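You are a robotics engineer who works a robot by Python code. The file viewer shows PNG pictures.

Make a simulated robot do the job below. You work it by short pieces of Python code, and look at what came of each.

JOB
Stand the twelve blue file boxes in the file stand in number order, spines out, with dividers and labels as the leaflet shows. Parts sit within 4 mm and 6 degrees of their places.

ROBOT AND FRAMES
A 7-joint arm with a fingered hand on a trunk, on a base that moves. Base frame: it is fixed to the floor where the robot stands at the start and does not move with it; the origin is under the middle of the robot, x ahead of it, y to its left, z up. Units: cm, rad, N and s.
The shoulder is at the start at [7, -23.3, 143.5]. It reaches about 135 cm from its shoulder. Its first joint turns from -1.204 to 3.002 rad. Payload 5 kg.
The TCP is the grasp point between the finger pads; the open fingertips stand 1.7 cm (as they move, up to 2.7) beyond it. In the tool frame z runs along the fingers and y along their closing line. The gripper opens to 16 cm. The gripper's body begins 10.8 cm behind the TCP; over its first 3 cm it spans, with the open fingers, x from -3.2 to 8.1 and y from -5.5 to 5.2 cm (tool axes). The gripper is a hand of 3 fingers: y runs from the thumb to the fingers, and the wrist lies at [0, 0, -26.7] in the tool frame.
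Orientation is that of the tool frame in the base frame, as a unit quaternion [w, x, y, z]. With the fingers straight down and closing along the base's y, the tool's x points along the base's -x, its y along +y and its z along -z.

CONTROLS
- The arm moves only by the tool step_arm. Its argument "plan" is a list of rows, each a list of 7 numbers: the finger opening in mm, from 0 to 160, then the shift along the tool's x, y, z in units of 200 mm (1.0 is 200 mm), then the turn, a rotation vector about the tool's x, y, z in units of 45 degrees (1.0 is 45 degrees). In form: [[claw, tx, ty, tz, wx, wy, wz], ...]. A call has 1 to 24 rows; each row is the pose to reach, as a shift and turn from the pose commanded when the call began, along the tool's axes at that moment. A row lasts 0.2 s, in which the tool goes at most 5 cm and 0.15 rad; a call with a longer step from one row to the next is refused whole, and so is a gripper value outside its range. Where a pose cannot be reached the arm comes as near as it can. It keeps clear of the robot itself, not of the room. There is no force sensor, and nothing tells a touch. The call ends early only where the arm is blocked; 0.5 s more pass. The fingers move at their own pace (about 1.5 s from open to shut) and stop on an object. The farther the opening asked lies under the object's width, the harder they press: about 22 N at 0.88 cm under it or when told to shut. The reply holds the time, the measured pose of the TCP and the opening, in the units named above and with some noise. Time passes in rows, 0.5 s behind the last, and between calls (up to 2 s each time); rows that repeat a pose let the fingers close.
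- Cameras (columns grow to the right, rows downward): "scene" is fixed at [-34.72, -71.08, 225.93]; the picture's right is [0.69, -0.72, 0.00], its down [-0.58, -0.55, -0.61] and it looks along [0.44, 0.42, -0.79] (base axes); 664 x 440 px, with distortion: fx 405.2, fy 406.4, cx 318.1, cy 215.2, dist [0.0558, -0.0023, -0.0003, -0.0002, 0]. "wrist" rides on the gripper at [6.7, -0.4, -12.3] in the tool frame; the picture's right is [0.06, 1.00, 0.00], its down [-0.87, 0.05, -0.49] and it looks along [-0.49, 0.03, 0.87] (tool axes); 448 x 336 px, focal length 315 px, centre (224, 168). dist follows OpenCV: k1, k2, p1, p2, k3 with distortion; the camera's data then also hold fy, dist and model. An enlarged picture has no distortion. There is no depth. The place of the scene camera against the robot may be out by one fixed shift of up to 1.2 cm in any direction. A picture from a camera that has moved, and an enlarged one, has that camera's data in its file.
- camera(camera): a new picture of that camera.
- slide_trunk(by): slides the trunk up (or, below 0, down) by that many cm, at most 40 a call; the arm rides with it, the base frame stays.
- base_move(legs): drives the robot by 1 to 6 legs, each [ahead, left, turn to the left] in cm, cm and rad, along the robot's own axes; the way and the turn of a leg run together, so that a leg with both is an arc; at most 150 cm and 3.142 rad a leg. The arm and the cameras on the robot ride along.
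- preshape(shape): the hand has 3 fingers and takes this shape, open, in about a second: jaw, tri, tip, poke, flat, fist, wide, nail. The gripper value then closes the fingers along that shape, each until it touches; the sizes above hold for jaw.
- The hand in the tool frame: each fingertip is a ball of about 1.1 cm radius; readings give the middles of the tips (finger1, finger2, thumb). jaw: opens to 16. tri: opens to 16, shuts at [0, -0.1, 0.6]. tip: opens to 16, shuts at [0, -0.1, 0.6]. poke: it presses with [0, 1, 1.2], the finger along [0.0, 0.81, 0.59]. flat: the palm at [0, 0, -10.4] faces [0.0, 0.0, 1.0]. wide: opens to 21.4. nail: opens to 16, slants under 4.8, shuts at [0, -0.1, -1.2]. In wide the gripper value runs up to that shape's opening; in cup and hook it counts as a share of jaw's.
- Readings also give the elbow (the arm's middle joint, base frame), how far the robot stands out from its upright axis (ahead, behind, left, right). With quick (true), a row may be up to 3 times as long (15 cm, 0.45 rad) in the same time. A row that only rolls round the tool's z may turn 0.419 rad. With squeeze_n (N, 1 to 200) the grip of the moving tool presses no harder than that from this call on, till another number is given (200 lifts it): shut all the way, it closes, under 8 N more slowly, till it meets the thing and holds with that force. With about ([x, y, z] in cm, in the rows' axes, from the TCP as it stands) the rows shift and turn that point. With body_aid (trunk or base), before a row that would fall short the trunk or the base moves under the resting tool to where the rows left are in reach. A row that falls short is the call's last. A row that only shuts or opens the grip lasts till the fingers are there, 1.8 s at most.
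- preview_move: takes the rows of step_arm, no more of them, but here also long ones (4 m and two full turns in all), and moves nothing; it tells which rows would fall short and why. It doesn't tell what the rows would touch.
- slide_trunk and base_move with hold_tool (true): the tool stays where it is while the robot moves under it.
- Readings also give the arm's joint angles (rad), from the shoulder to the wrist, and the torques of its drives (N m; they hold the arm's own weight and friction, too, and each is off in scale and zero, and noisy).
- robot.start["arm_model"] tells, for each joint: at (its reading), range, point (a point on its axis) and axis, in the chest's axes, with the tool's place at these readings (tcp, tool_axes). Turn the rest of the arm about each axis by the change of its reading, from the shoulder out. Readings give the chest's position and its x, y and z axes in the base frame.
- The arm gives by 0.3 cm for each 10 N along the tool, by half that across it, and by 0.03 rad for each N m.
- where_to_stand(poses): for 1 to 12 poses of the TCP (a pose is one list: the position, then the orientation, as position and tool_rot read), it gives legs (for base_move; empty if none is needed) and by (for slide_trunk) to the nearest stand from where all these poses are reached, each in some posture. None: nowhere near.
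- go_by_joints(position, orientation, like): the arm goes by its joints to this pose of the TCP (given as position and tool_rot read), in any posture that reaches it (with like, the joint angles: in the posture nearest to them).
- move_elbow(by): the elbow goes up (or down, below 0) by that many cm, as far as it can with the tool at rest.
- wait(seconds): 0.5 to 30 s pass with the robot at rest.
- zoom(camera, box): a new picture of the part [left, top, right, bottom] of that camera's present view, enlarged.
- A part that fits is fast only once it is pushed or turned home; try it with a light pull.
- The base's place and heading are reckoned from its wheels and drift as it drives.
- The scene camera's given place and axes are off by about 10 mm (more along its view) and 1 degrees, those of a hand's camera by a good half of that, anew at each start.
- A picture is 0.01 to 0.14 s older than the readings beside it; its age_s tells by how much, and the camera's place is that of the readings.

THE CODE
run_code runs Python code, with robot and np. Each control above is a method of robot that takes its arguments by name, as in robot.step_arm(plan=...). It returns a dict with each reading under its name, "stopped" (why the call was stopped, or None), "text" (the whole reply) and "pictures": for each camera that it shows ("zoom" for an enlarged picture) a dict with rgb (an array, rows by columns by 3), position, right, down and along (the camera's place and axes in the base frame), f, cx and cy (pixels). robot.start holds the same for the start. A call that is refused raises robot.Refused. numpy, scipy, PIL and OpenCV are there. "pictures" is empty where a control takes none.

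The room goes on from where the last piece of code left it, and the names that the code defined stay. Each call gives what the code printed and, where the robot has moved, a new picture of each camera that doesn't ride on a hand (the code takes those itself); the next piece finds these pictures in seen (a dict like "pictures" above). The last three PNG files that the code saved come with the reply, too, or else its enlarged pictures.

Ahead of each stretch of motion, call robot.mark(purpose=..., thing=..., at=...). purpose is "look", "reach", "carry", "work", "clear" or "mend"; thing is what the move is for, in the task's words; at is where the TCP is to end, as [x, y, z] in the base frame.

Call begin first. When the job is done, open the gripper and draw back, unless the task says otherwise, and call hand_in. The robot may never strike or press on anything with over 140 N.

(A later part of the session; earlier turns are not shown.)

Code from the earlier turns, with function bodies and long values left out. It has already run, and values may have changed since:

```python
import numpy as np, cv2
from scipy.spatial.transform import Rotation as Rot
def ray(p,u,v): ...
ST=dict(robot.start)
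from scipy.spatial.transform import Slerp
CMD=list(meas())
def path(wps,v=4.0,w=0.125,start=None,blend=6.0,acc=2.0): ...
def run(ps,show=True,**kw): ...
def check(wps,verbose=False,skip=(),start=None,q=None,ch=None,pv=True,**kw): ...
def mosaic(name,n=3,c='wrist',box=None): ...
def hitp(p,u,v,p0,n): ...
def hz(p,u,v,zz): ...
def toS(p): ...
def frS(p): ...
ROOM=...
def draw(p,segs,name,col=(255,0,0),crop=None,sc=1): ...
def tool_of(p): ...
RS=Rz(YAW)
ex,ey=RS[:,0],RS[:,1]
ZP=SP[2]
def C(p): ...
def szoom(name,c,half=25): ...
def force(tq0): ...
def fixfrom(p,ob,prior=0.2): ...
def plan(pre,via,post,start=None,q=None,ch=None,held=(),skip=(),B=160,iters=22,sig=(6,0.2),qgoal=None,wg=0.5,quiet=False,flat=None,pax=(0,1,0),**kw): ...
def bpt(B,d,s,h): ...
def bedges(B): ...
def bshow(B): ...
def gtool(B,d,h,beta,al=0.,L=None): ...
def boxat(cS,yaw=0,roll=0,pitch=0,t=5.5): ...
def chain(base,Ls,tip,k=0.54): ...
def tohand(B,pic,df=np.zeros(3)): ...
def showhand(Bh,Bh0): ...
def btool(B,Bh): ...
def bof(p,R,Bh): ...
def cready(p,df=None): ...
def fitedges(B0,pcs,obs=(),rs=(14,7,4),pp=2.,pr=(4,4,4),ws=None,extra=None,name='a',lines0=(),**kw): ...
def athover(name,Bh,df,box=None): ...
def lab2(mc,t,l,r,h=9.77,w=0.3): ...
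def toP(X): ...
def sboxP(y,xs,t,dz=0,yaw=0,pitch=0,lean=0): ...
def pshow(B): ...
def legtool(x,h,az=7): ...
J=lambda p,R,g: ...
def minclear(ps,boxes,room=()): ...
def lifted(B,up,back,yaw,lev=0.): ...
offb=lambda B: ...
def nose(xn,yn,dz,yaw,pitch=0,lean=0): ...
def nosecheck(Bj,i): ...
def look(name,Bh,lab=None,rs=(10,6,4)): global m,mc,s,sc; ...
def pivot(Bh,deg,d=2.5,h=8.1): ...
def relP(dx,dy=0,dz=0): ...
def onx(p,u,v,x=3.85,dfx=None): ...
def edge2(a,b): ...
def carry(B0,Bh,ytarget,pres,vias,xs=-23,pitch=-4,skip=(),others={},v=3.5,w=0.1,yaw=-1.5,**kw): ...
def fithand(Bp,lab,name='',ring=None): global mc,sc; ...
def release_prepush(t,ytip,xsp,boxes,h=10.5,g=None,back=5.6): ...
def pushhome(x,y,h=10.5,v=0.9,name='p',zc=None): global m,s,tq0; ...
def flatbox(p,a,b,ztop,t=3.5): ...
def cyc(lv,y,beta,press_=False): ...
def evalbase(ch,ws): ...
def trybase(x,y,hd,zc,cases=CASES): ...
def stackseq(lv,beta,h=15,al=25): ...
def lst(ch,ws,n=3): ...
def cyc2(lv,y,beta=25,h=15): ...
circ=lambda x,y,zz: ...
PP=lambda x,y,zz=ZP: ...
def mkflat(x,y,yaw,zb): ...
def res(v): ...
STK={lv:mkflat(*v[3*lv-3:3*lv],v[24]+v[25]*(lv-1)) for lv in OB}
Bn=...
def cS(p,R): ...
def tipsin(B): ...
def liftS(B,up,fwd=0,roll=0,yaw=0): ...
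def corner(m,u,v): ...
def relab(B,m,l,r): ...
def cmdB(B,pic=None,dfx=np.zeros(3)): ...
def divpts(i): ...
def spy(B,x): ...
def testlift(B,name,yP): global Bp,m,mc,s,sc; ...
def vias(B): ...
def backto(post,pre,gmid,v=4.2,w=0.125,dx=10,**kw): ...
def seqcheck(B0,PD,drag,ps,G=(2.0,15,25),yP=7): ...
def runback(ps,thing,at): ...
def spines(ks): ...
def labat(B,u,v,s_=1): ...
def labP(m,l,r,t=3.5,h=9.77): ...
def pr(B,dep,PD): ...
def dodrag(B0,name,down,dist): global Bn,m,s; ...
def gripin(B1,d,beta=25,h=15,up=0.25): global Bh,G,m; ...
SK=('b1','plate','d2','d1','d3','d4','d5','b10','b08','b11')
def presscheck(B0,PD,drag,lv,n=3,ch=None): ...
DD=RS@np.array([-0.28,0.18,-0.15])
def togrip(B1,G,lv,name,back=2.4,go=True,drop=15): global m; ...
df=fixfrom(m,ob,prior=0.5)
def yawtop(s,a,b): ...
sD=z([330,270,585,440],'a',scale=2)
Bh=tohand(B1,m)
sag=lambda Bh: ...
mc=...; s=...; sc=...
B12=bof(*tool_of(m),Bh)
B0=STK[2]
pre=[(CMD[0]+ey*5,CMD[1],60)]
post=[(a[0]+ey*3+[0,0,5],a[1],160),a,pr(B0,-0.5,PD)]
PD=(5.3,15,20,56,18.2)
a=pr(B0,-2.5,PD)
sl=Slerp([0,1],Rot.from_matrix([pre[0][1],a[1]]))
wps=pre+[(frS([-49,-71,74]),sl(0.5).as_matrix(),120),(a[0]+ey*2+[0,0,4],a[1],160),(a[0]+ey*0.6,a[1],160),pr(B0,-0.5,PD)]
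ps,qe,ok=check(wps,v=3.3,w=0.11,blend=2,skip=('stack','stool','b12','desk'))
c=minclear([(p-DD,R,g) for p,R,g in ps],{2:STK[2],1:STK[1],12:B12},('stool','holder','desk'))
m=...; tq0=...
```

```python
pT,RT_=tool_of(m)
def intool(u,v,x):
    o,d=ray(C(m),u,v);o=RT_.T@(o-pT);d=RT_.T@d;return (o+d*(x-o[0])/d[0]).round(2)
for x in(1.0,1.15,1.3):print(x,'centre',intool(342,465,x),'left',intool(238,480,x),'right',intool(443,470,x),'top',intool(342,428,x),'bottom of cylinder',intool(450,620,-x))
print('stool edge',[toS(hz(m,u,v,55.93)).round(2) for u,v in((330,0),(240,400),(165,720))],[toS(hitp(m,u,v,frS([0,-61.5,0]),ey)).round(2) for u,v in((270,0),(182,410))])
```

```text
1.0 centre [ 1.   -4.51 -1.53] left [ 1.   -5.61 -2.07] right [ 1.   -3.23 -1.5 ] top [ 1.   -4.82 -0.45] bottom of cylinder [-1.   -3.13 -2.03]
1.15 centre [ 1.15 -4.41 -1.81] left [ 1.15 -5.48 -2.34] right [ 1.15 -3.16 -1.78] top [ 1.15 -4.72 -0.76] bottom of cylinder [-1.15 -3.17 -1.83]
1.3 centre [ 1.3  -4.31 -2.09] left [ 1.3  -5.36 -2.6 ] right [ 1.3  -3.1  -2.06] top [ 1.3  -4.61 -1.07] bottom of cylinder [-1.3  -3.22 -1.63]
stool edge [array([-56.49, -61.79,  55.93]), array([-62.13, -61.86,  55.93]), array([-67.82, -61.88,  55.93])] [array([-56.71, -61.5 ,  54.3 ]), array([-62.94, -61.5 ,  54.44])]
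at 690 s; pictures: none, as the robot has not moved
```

```python
def dodrag(B0,name,down,dist,y0=0.):
    global m,s,Bn
    robot.mark(purpose='work',thing='file box '+name,at=list(map(float,CMD[0]+ey*dist-[0,0,down])))
    p=CMD[0]-[0,0,down]+ey*y0
    run(path([(p,CMD[1])],v=0.9)+path([(p+ey*dist,CMD[1])],v=1.3,start=(p,CMD[1])));print(force(tq0),ST['fingertips'])
    s=szoom('zS',bpt(B0,7,0,16),60);Bn=(B0[0]+ey*(dist-0.1),B0[1],3.5);sc=cready(s,-RS@np.array([0,-0.15,0]))
    Bn=fitedges(Bn,[sc],rs=(20,8,4),name='b',pr=(2,0.3,3),extra=lambda B:[(toS(bpt(B,4.5,1,15))[2]-toS(bpt(B0,4.5,1,15))[2])*20]);m=mosaic('a')
    return mkflat(*toS(Bn[0])[:2],np.degrees(np.arctan2(*(RS.T@Bn[1][:,2])[[1,0]])),toS(B0[0])[2]-1.75)
B1=dodrag(B0,'A-06',1.45,6.9,y0=0.15);bshow(B1)
```

```text
t 692.5 pos [ 13.11 -31.89  58.9 ] err [ 0.19 -0.54  0.53] [-1.37 -0.78 -0.18] open 15.99 elbow [-32.12, 5.16, 65.39] q [-0.35  0.3   1.2   1.8   0.93 -1.51 -0.01]
[ -3.64   2.05 -12.79] [[1.5, 9.24, 0.58], [-1.48, 9.25, 0.57], [0.03, -9.18, 0.48]]
edges 78 within 2px 78 pts [0.1] sd [0.05 0.06 0.1 ] [0.83 0.28 0.21]
  flat: spine corner (cover) [-73.3  -62.16  63.05] open corner [-73.26 -85.81  62.66] centre [-57.29 -73.93  61.09] yaw 0.1 rise d/h -0.9 -0.1
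  flat: spine corner (cover) [-73.31 -62.13  62.96] open corner [-73.27 -85.78  62.96] centre [-57.29 -73.93  61.21] yaw 0.1 rise d/h 0.0 0.0
at 692 s; pictures: scene, zS.png, b.png, a.png
```

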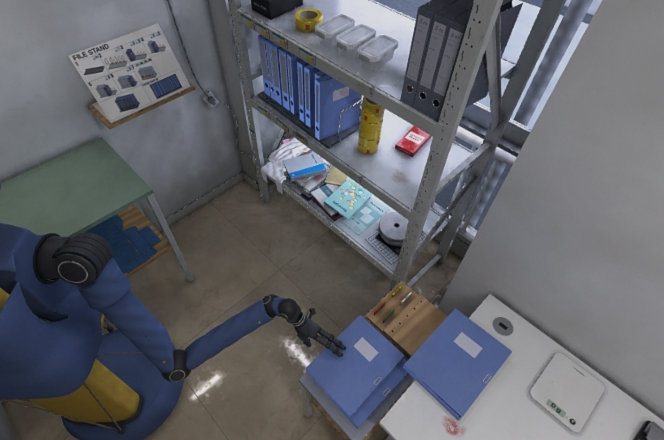

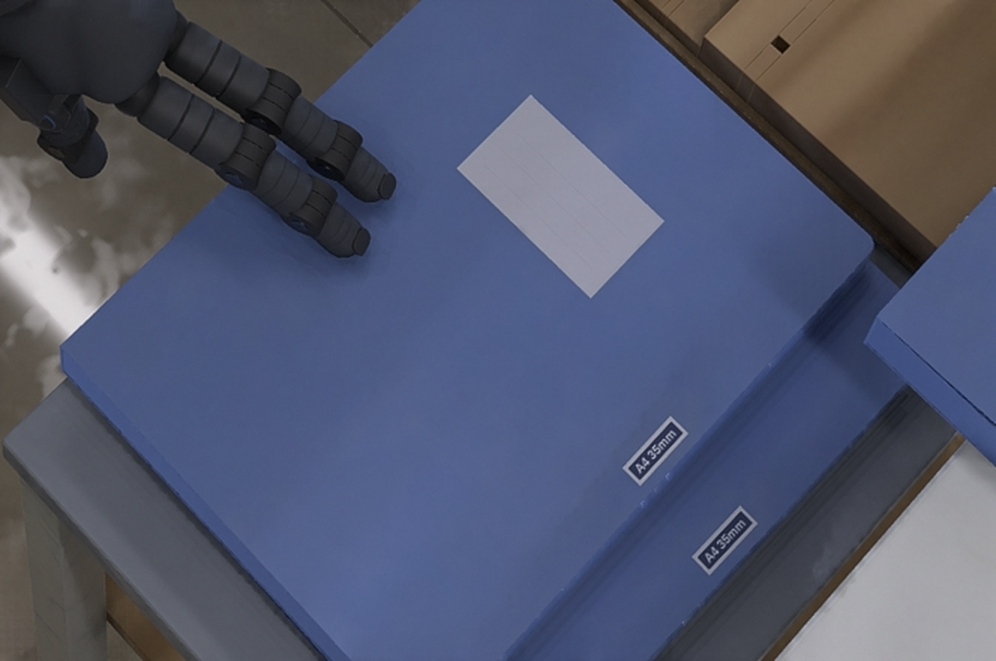

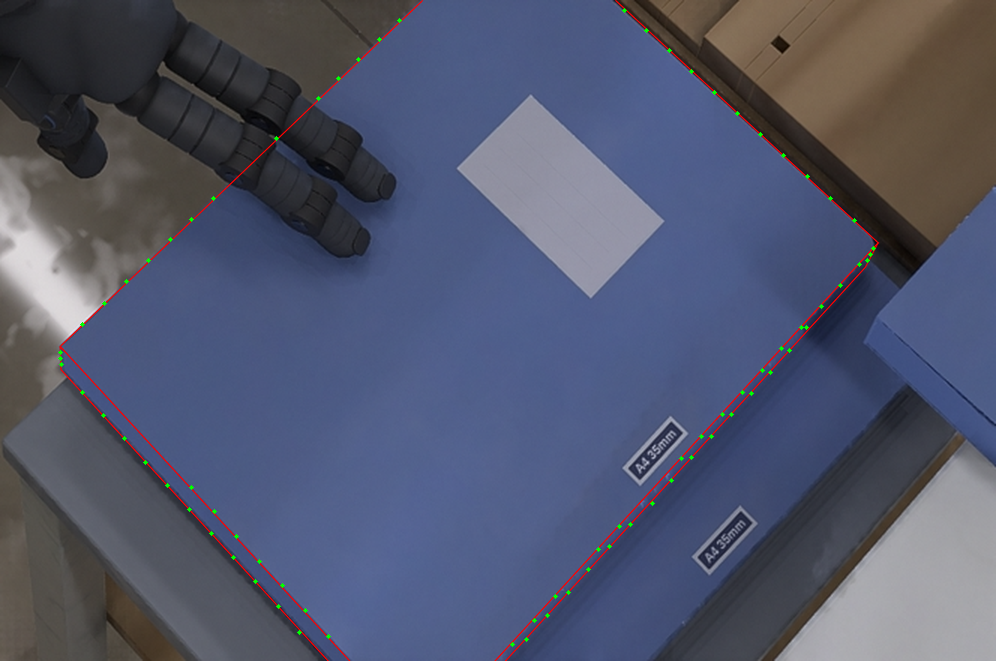

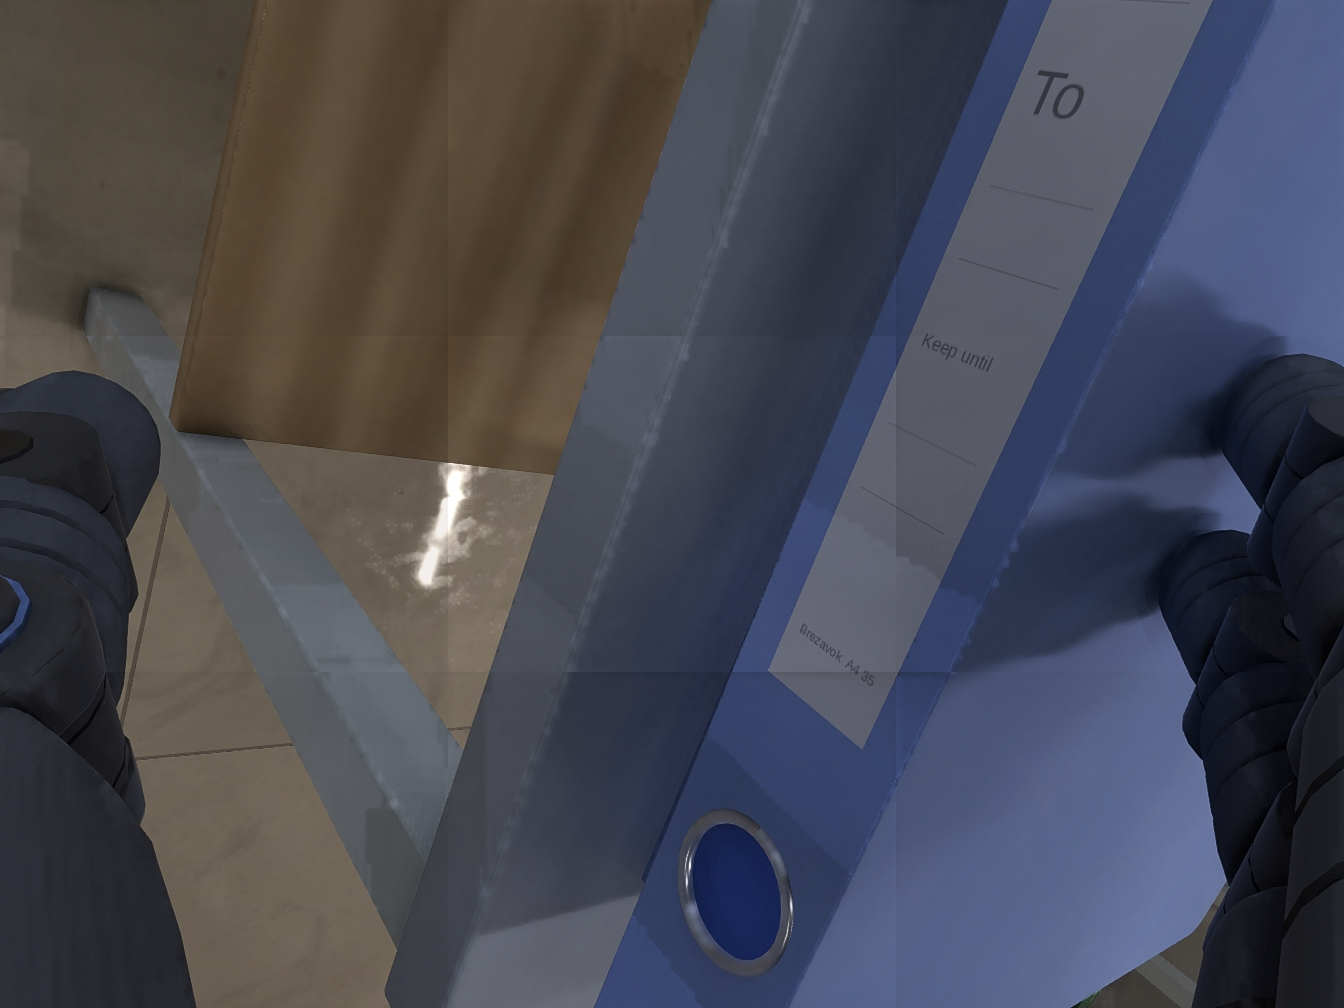

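```python
ROOM['stool']=([-78,-95,0],[-11,-61.6,55.95]);DD=RS@np.array([-0.25,0.2,-0.2])
ps=togrip(B1,(1.4,15,25),2,'A-06',back=3.8,drop=25)
```

```text
rows 15 min self 8.4 margin 0.37 err 0.000 clr 37 b12 14 qend [-0.43  0.2   0.84  1.64  1.09 -0.37  0.27]
every row is in reach
{'top': (0.6, 0, 8), 1: (4.3, 0, 8), 'stool': (1.7, 12, 16)}
t 696.0 pos [ 15.59 -31.29  61.38] err [ 0.07 -0.34  0.22] [-0.17  0.05  0.12] open 4.51 elbow [-39.48, 8.32, 64.11] q [-0.42  0.18  0.87  1.67  1.07 -0.35  0.25]
cmd-tool [-0.25  0.17 -0.29] [ 0.08 -0.1  -0.09]
  tip S [-56.84 -59.13  64.65] in box (d,left,h) [-2.97 -3.44 16.47]
  tip S [-59.6  -60.41  64.81] in box (d,left,h) [-1.7  -3.6  13.71]
  tip S [-58.28 -59.63  57.98] in box (d,left,h) [-2.48  3.22 15.03]
at 696 s; pictures: scene, a.png
```

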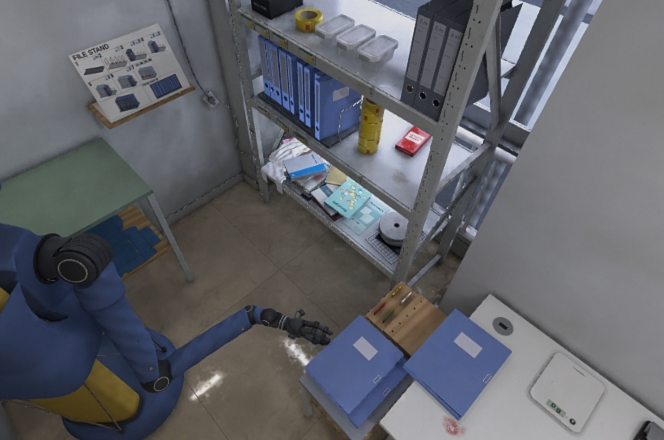

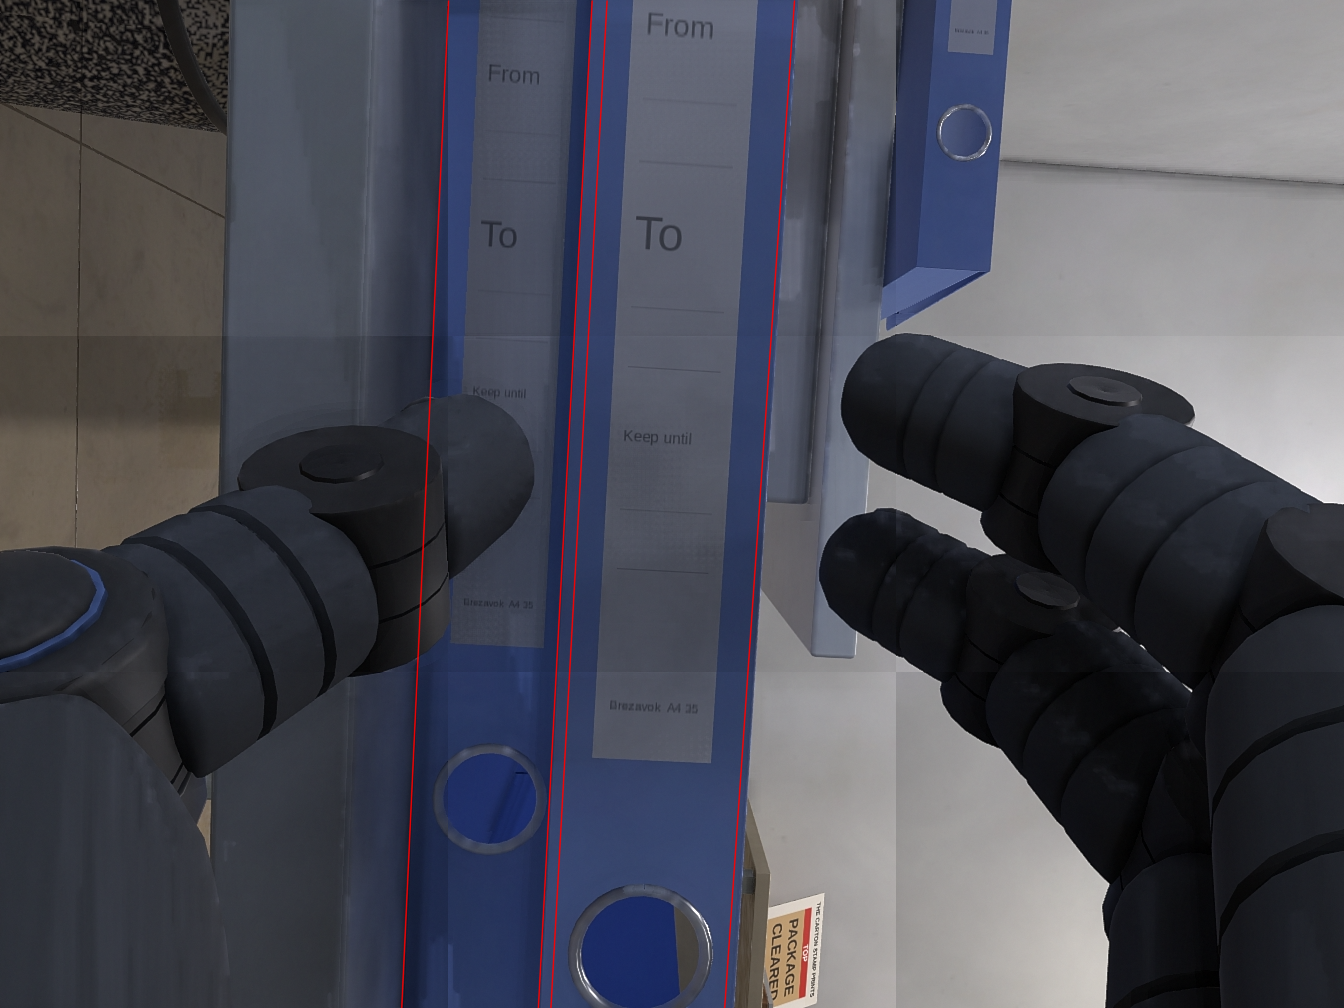

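```python
B1=relab(B1,m,(592,757),(710,763));STK[1]=relab(STK[1],m,(450,644),(543,648))
gripin(B1,1.45,up=0.35)
```

```text
res [ 0.  -0.3 -0.   0.3] sd [0.04 0.1  0.01] [0.05 0.05 0.05]
  flat: spine corner (cover) [-73.26 -61.72  63.03] open corner [-73.22 -85.37  63.03] centre [-57.24 -73.52  61.28] yaw 0.1 rise d/h -0.0 -0.0
res [-0.   0.4  0.  -0.4] sd [0.04 0.16 0.03] [0.05 0.05 0.05]
  flat: spine corner (cover) [-72.47 -66.42  59.49] open corner [-72.92 -90.07  59.49] centre [-56.7  -78.55  57.74] yaw -1.1 rise d/h 0.0 0.0
t 698.6 pos [ 15.4  -34.83  61.57] err [ 0.14 -0.42  0.23] [-0.18  0.17  0.04] open 3.29 elbow [-39.47, 7.15, 64.85] q [-0.44  0.2   0.91  1.63  1.02 -0.36  0.3 ]
cmd-tool [-0.19  0.31 -0.12] [ 0.23 -0.2  -0.13]
  tip S [-56.91 -62.64  63.97] in box (d,left,h) [ 0.95 -2.69 16.36]
  tip S [-59.74 -64.03  64.07] in box (d,left,h) [ 2.34 -2.8  13.51]
  tip S [-58.39 -63.28  58.52] in box (d,left,h) [ 1.59  2.76 14.87]
3.29 [[1.55, 2.51, 0.58], [-1.61, 2.61, 0.63], [-0.05, -2.94, 0.52]]
  in hand: turn about box axes (d,left,up) [0.08 0.03 0.16] TCP in box [ 1.09 -0.18 14.7 ]
at 699 s; pictures: scene, a.png
```

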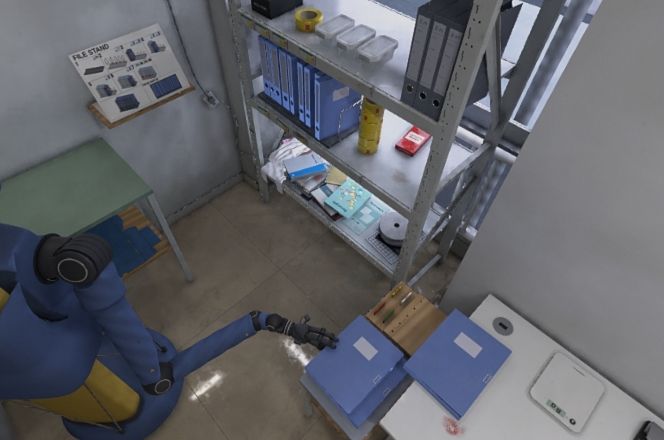

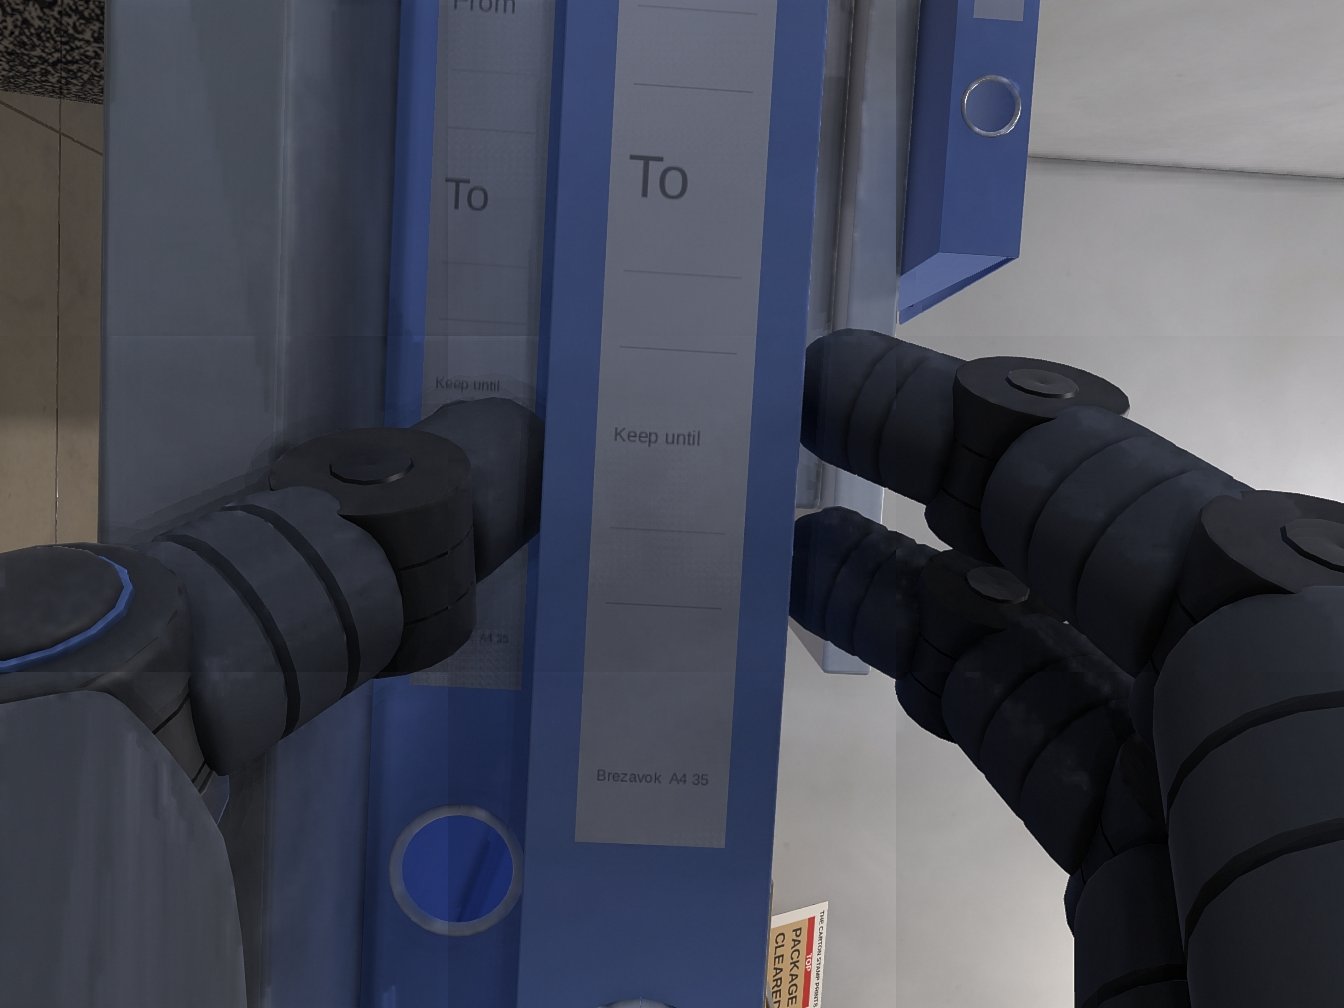

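```python
ROOM['stack']=([-73.2,-91,0],[-40.4,-66.3,59.6])
ps,ok=carry(B1,Bh,27.2,[liftS(B1,3.5,0.3,-4),liftS(B1,11,3,-4)],[boxat([-39,-34,90],-36,50,t=3.5)],xs=-23.5,pitch=-6.8,yaw=1,v=3.6,w=0.1,qgoal=np.array([0.4,0.35,0.1,1.75,0.6,-0.15,1.4]),wg=0.3)
robot.mark(purpose='carry',thing='file box A-06',at=list(map(float,btool(sboxP(27.8,0,3.5),Bh)[0])))
if ok:
    k=len(ps)-24 if len(ps)>28 else 5
    run(ps[:k]);print(ST['fingertips'])
    if ST['opening']<3.4:
        run(ps[k:]);print(ST['fingertips']);Bh=pivot(Bh,7,1.5,15);m,s,Bp=athover('h06',Bh,df)
```

```text
cost 2.6 margin 0.36 self 9.0 clr 2.1 err 0.0 qend [ 0.42  0.31  0.1   1.73  0.61 -0.09  1.41]
  via [-38. -30. 104.] az -42 dn -22 y_z 0.70
rows 36 min self 8.8 margin 0.37 err 0.000 clr 12 stool 14 qend [ 0.43  0.3   0.11  1.73  0.6  -0.09  1.4 ]
every row is in reach
[(2.2, 'b08', 33), (3.1, 'upper', 33), (3.5, 'b1', 33), (4.0, 'plate', 30), (4.1, 'b11', 29)]
t 701.5 pos [ 28.57 -15.86  90.45] err [ 0.2  -0.15  0.21] [0.34 0.04 0.05] open 3.21 elbow [-29.6, 7.01, 64.77] q [-0.31  0.32  0.8   2.08  1.05 -0.43  0.24]
[[1.49, 2.44, 0.68], [-1.57, 2.43, 0.61], [-0.01, -2.77, 0.38]]
t 707.3 pos [ 58.12  52.44 109.43] err [-0.05 -0.08  0.13] [-0.17  0.36  0.03] open 3.24 elbow [-1.83, 34.71, 67.99] q [ 0.42  0.3   0.11  1.76  0.61 -0.11  1.38]
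[[1.56, 2.23, 0.61], [-1.49, 2.26, 0.48], [-0.01, -2.77, 0.38]]
  upright: spine foot [-25.13  27.53  94.87] back foot [-1.48 27.27 94.69] yaw -0.63 nose-down 0.43 lean-left 0.18
at 707 s; pictures: scene, h06.png, zA.png
```

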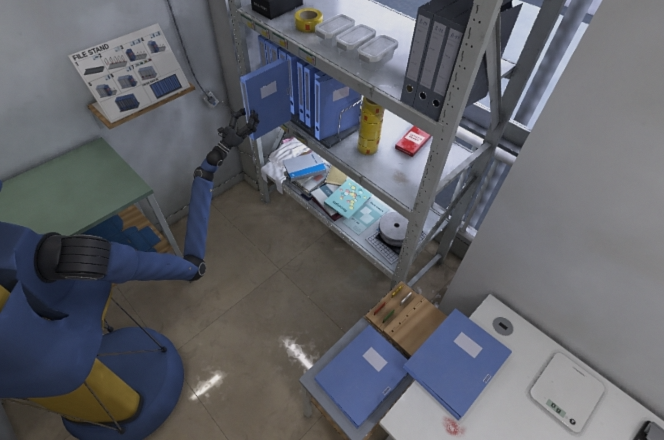

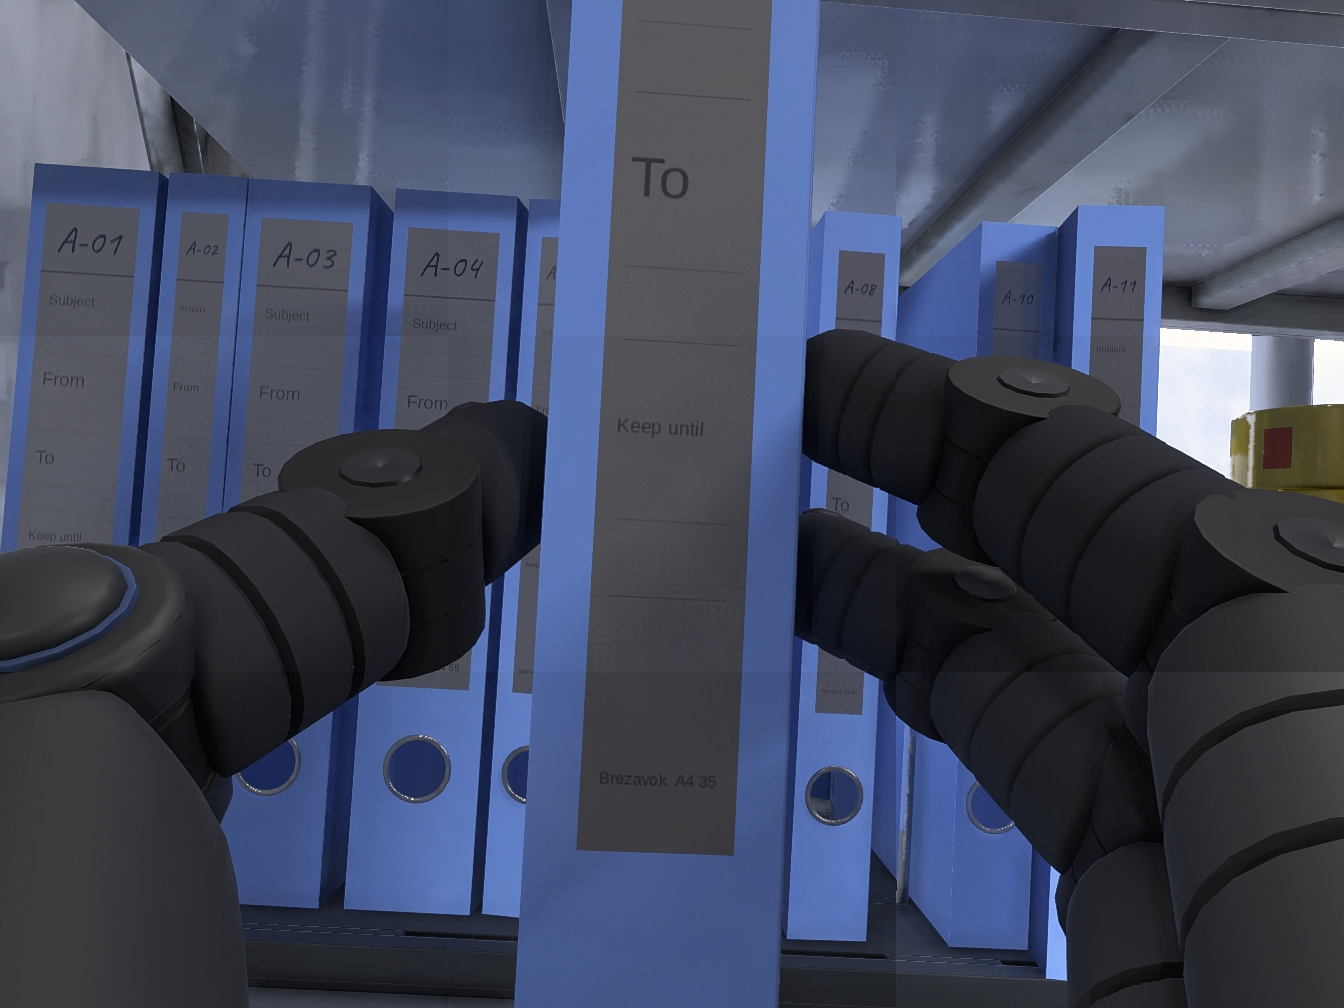

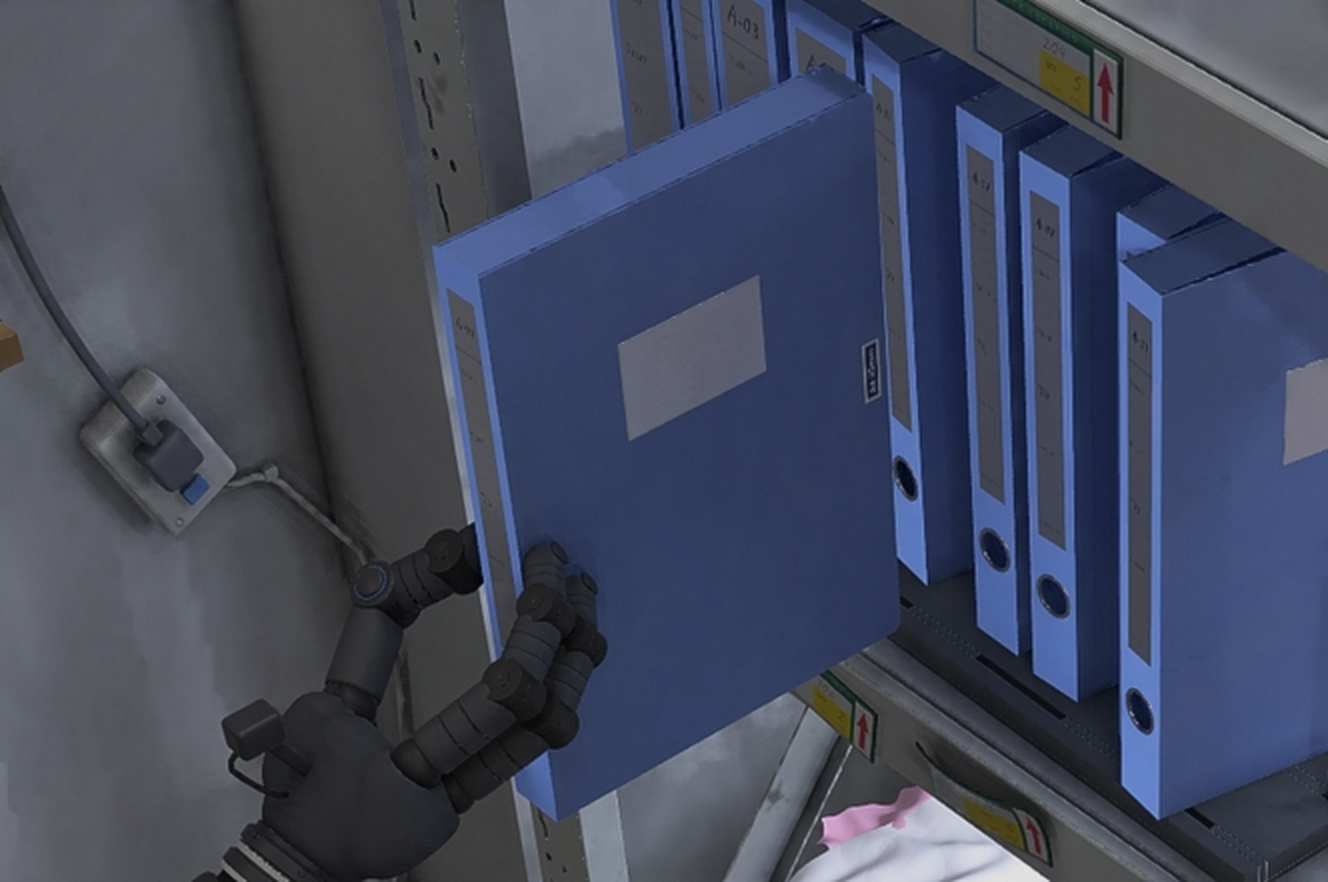

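```python
ob=[(PP(7.9,13.5),902,901),(PP(1.5,32.52+3.57),404,934),(PP(1.5,19.5-3.57),887,957),(PP(1.5,7.5+3.57),1003,963)]
df=fixfrom(m,ob,prior=0.5);Bp=bof(tool_of(m)[0]+df,tool_of(m)[1],Bh)
Bj=fithand(Bp,(corner(m,577,849),corner(m,733,855)),'');Bh2=tohand(Bj,m,df);showhand(Bh2,Bh);Bh=Bh2
for f in ST['fingertips']:print(Bh2[1].T@(f-Bh2[0]))
print('05',toP(hz(s,929,586,ZP)),'07',toP(hz(s,977,624,ZP)),toP(hz(s,1019,656,ZP)),'08',toP(hz(s,1034,669,ZP)),toP(hz(s,1079,702,ZP)))
wps=[nose(1.2,27.35,1.3,2,0)+(0,),nose(4.6,27.4,1.1,2.5,0)+(0,),nose(5.6,28.3,1.0,4.5,0)+(0,),nose(6.3,29.3,1.0,6.5,0)+(0,)]
ps,qe,ok=check(wps,v=1.2,w=0.04,blend=0.6,skip=SK)
if ok:
    tq0=np.array(ST['joint torques']);run(ps);Bj=look('a',Bh)
```

```text
fix [-0.08 -0.28  0.21] [ 1.3  0.4 -0.2 -0.7  0.2  0.3 -1.  -0. ]
edges 17 within 2px 16 pts [-0.6  0.   0.  -0.1] sd [0.29 0.04 0.05] [0.16 1.15 1.69]
  upright: spine foot [-25.07  27.47  94.95] back foot [-1.42 27.24 94.64] yaw -0.55 nose-down 0.74 lean-left 0.60
edges 91 within 2px 87 pts [] sd [0.13 0.18 0.16] [0.21 0.21 0.22]
  upright: spine foot [-25.12  27.41  94.84] back foot [-1.47 27.27 94.52] yaw -0.33 nose-down 0.78 lean-left -0.01
edges 108 within 2px 83 pts [-0.3  0.2  0.2  0.5] sd [0.07 0.05 0.03] [0.24 0.21 0.2 ]
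  upright: spine foot [-25.15  27.52  94.94] back foot [-1.51 27.26 94.43] yaw -0.64 nose-down 1.22 lean-left 0.29
  plate frame: spine foot [-25.83  26.65  94.94] back foot [-2.19 27.04 94.43] yaw 0.93 nose-down 1.22 lean-left 0.29
  in hand: turn about box axes (d,left,up) [-0.11  0.78 -0.01] TCP in box [ 1.13 -0.21 14.68]
[ 0.79 -2.44 16.32]
[ 2.34 -2.47 13.68]
[ 1.46  2.56 14.88]
05 [ 3.49 29.66 91.97] 07 [ 3.3  25.26 91.97] [ 3.22 21.56 91.97] 08 [ 3.1  20.15 91.97] [ 3.08 16.36 91.97]
rows 10 min self 10.3 margin 0.71 err 0.000 clr 18 green 11 qend [0.48 0.38 0.15 1.54 0.47 0.   1.6 ]
every row is in reach
t 709.7 pos [ 66.44  51.47 107.35] err [-0.02 -0.11 -0.01] [-0.15  0.13 -0.47] open 3.24 elbow [1.87, 32.49, 70.77] q [ 0.47  0.38  0.14  1.57  0.48 -0.01  1.58]
  upright: spine foot [-16.54  27.2   92.9 ] back foot [ 7.04 29.07 92.97] yaw 4.52 nose-down -0.17 lean-left -0.04
edges 85 within 2px 77 pts [] sd [0.09 0.04 0.09] [0.16 0.26 0.41]
  upright: spine foot [-16.74  27.33  92.63] back foot [ 6.88 28.34 92.2 ] yaw 2.45 nose-down 1.03 lean-left -0.08
  plate frame: spine foot [-17.42  26.7   92.63] back foot [ 6.17 28.35 92.2 ] yaw 4.02 nose-down 1.03 lean-left -0.08
  right nose corner [array([ 6.29, 26.61, 92.2 ]), array([  6.56,  26.61, 107.2 ])] left [array([ 6.05, 30.1 , 92.21]), array([  6.63,  30.09, 124.2 ])]
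  in hand: turn about box axes (d,left,up) [ 0.06  1.2  -2.07] TCP in box [ 1.03 -0.29 14.97]
at 710 s; pictures: scene, a.png, zA.png
```

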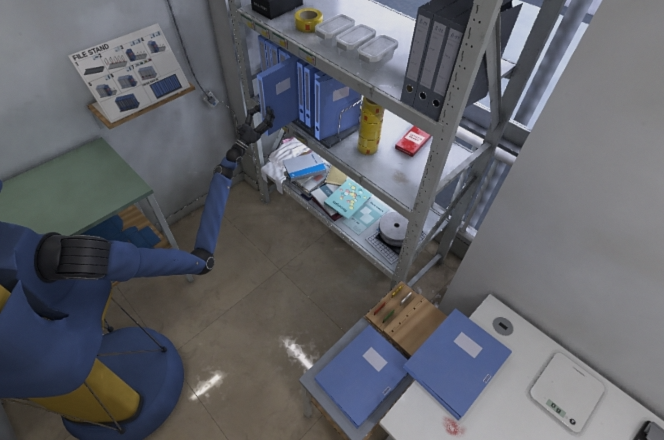

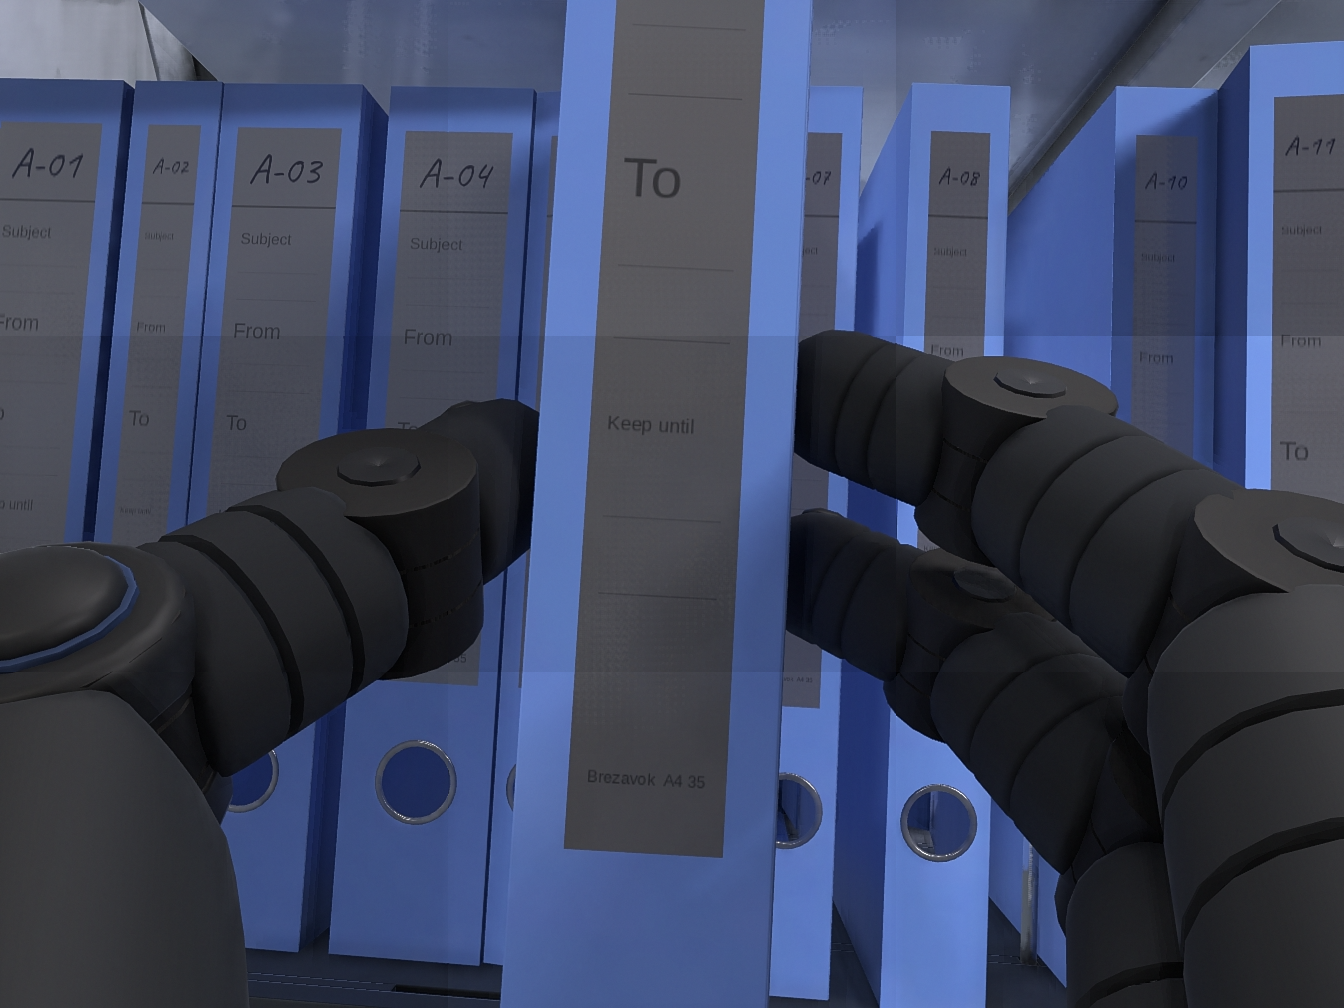

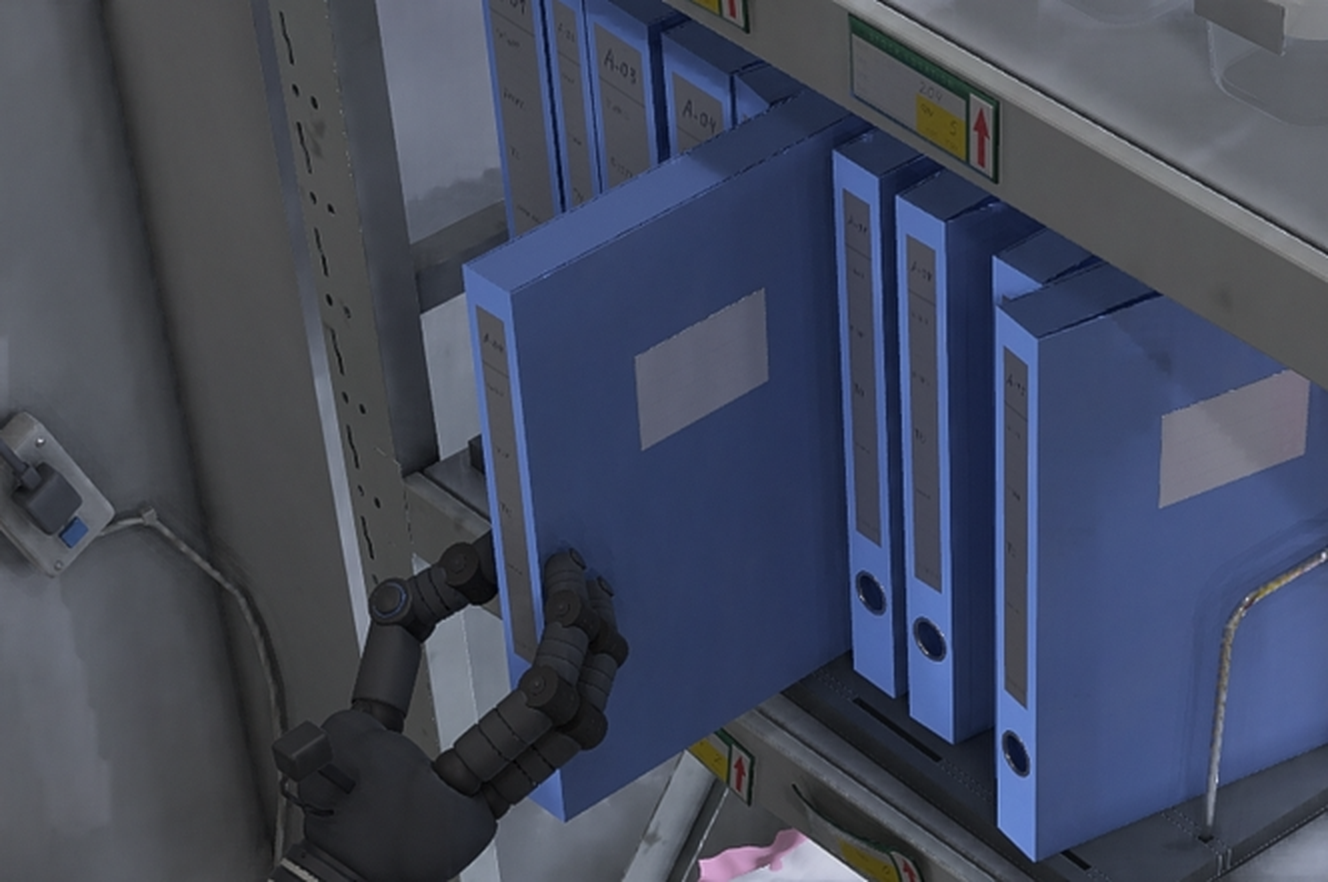

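```python
tq0=np.array(ST['joint torques'])
run(path([nose(9.6,29.3,1.2,6,-0.6)+(0,)],v=0.8,w=0.03));print(force(tq0));Bj=look('a',Bh)
```

```text
t 711.2 pos [ 69.56  51.29 107.62] err [-0.08 -0.18 -0.02] [-0.34  0.2   0.14] open 3.24 elbow [3.99, 33.31, 72.1] q [0.52 0.39 0.14 1.48 0.45 0.03 1.6 ]
[5.36 1.71 0.95]
  upright: spine foot [-13.17  27.27  93.1 ] back foot [10.39 29.28 93.28] yaw 4.86 nose-down -0.45 lean-left 0.15
edges 52 within 2px 45 pts [] sd [0.13 0.08 0.12] [0.35 0.31 0.28]
  upright: spine foot [-13.3   27.21  92.9 ] back foot [10.21 29.79 92.92] yaw 6.25 nose-down -0.04 lean-left -0.32
  plate frame: spine foot [-13.97  26.67  92.9 ] back foot [ 9.46 29.89 92.92] yaw 7.82 nose-down -0.04 lean-left -0.32
  right nose corner [array([ 9.69, 28.15, 92.91]), array([  9.7 ,  28.07, 107.91])] left [array([ 9.22, 31.62, 92.92]), array([  9.22,  31.44, 124.92])]
  in hand: turn about box axes (d,left,up) [0.47 0.42 1.39] TCP in box [ 1.16 -0.06 14.88]
at 711 s; pictures: scene, a.png, zA.png
```

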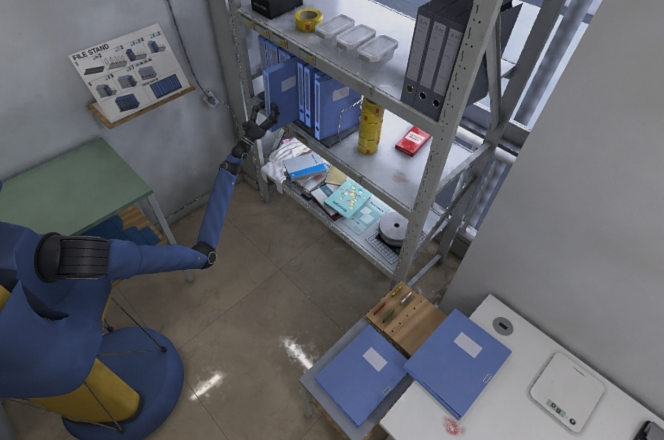

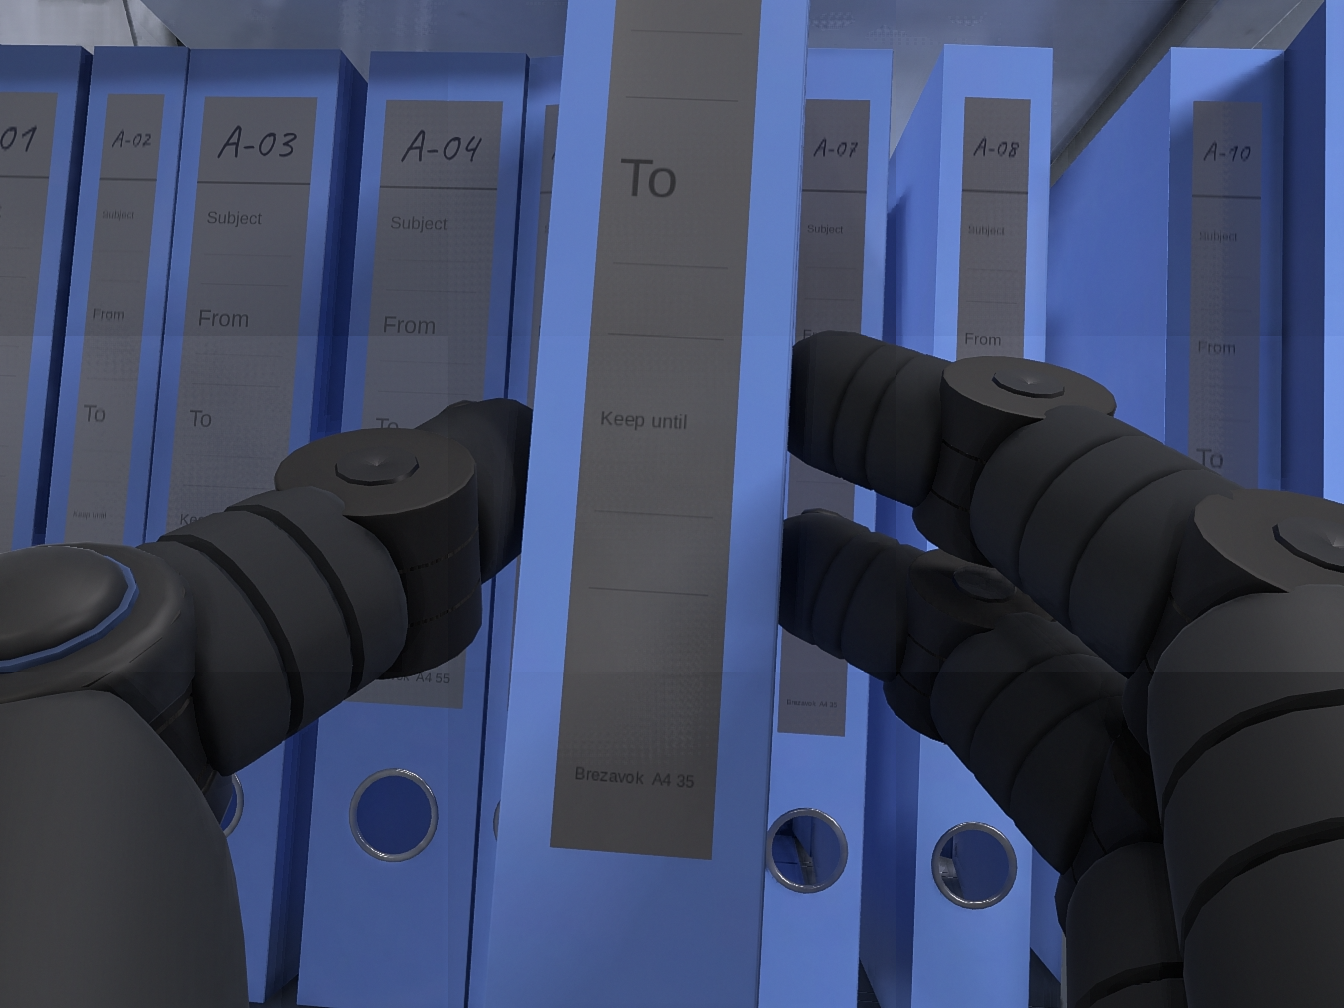

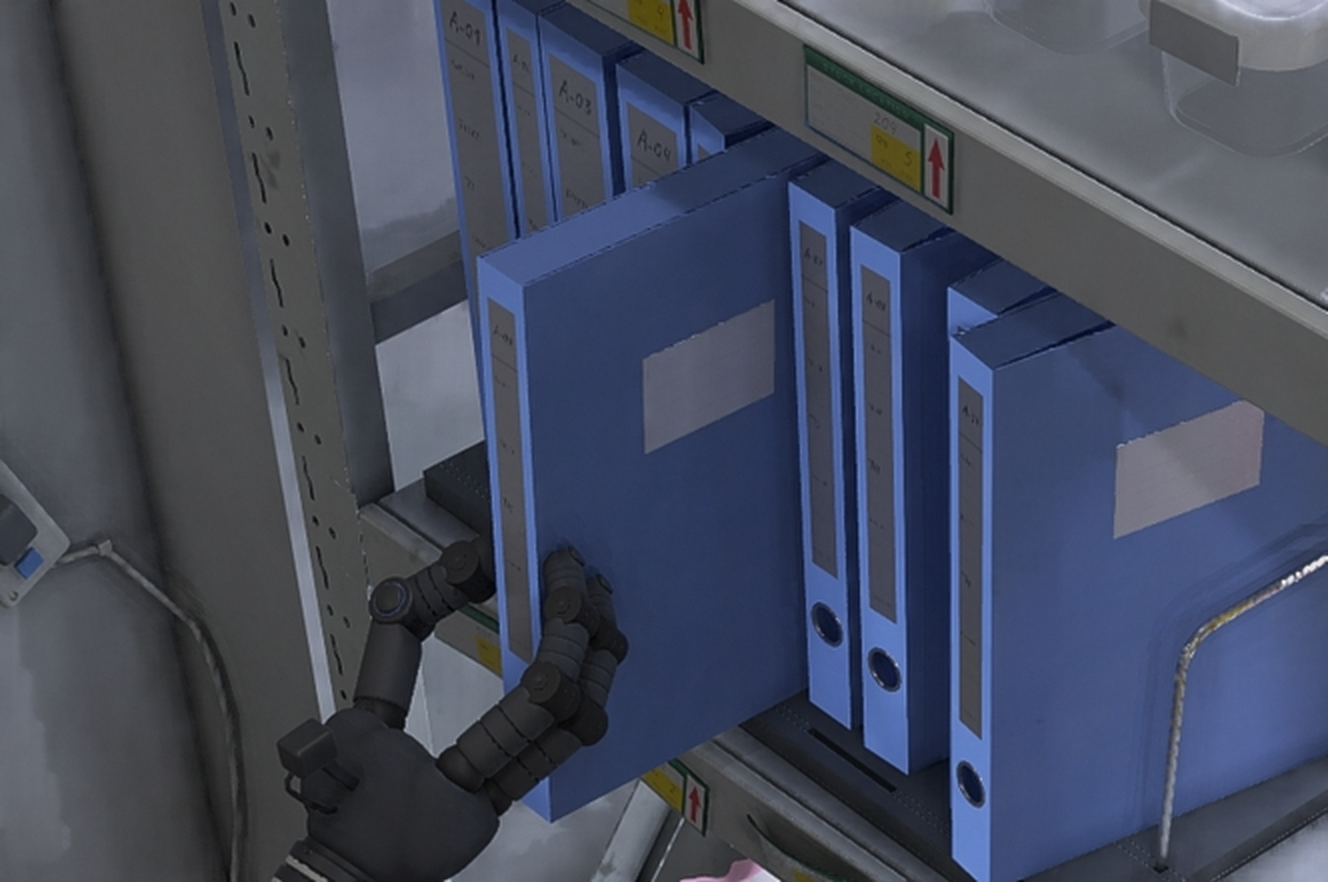

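```python
B_=sboxP(26.9,-14.0,3.5,1.0,2,0,-1)
Bj=fitedges(B_,[mc,sc],lab2(mc,3.5,corner(m,551,846),corner(m,712,859),w=0.4),rs=(20,10,5),name='ab',pp=1,pr=(3,2,3));pshow(Bj);nosecheck(Bj,1);showhand(tohand(Bj,m,df),Bh)
print('07',toP(hz(s,810,697,ZP)),toP(hz(s,852,728,ZP)),'slot',toP(hz(s,811,731,ZP)),toP(hz(s,893,789,ZP)),'d5',toP(hz(s,1162,867,ZP)))
```

```text
edges 90 within 2px 68 pts [-0.7  0.   0.4  0.3] sd [0.09 0.04 0.03] [0.16 0.32 0.46]
  upright: spine foot [-14.28  27.69  93.23] back foot [ 9.33 27.31 91.95] yaw -0.93 nose-down 3.11 lean-left -0.50
  plate frame: spine foot [-14.97  27.12  93.23] back foot [ 8.65 27.39 91.95] yaw 0.64 nose-down 3.11 lean-left -0.50
  right nose corner [array([ 8.67, 25.64, 91.94]), array([  9.48,  25.51, 106.91])] left [array([ 8.63, 29.14, 91.97]), array([ 10.37,  28.88, 123.92])]
  in hand: turn about box axes (d,left,up) [ 0.78  3.54 -5.8 ] TCP in box [ 1.35 -0.34 14.65]
07 [ 3.39 25.2  91.97] [ 3.36 21.55 91.97] slot [ 1.49 22.89 91.97] [ 1.6  16.09 91.97] d5 [ 8.07  1.52 91.97]
at 711 s; pictures: a.png, b.png
```

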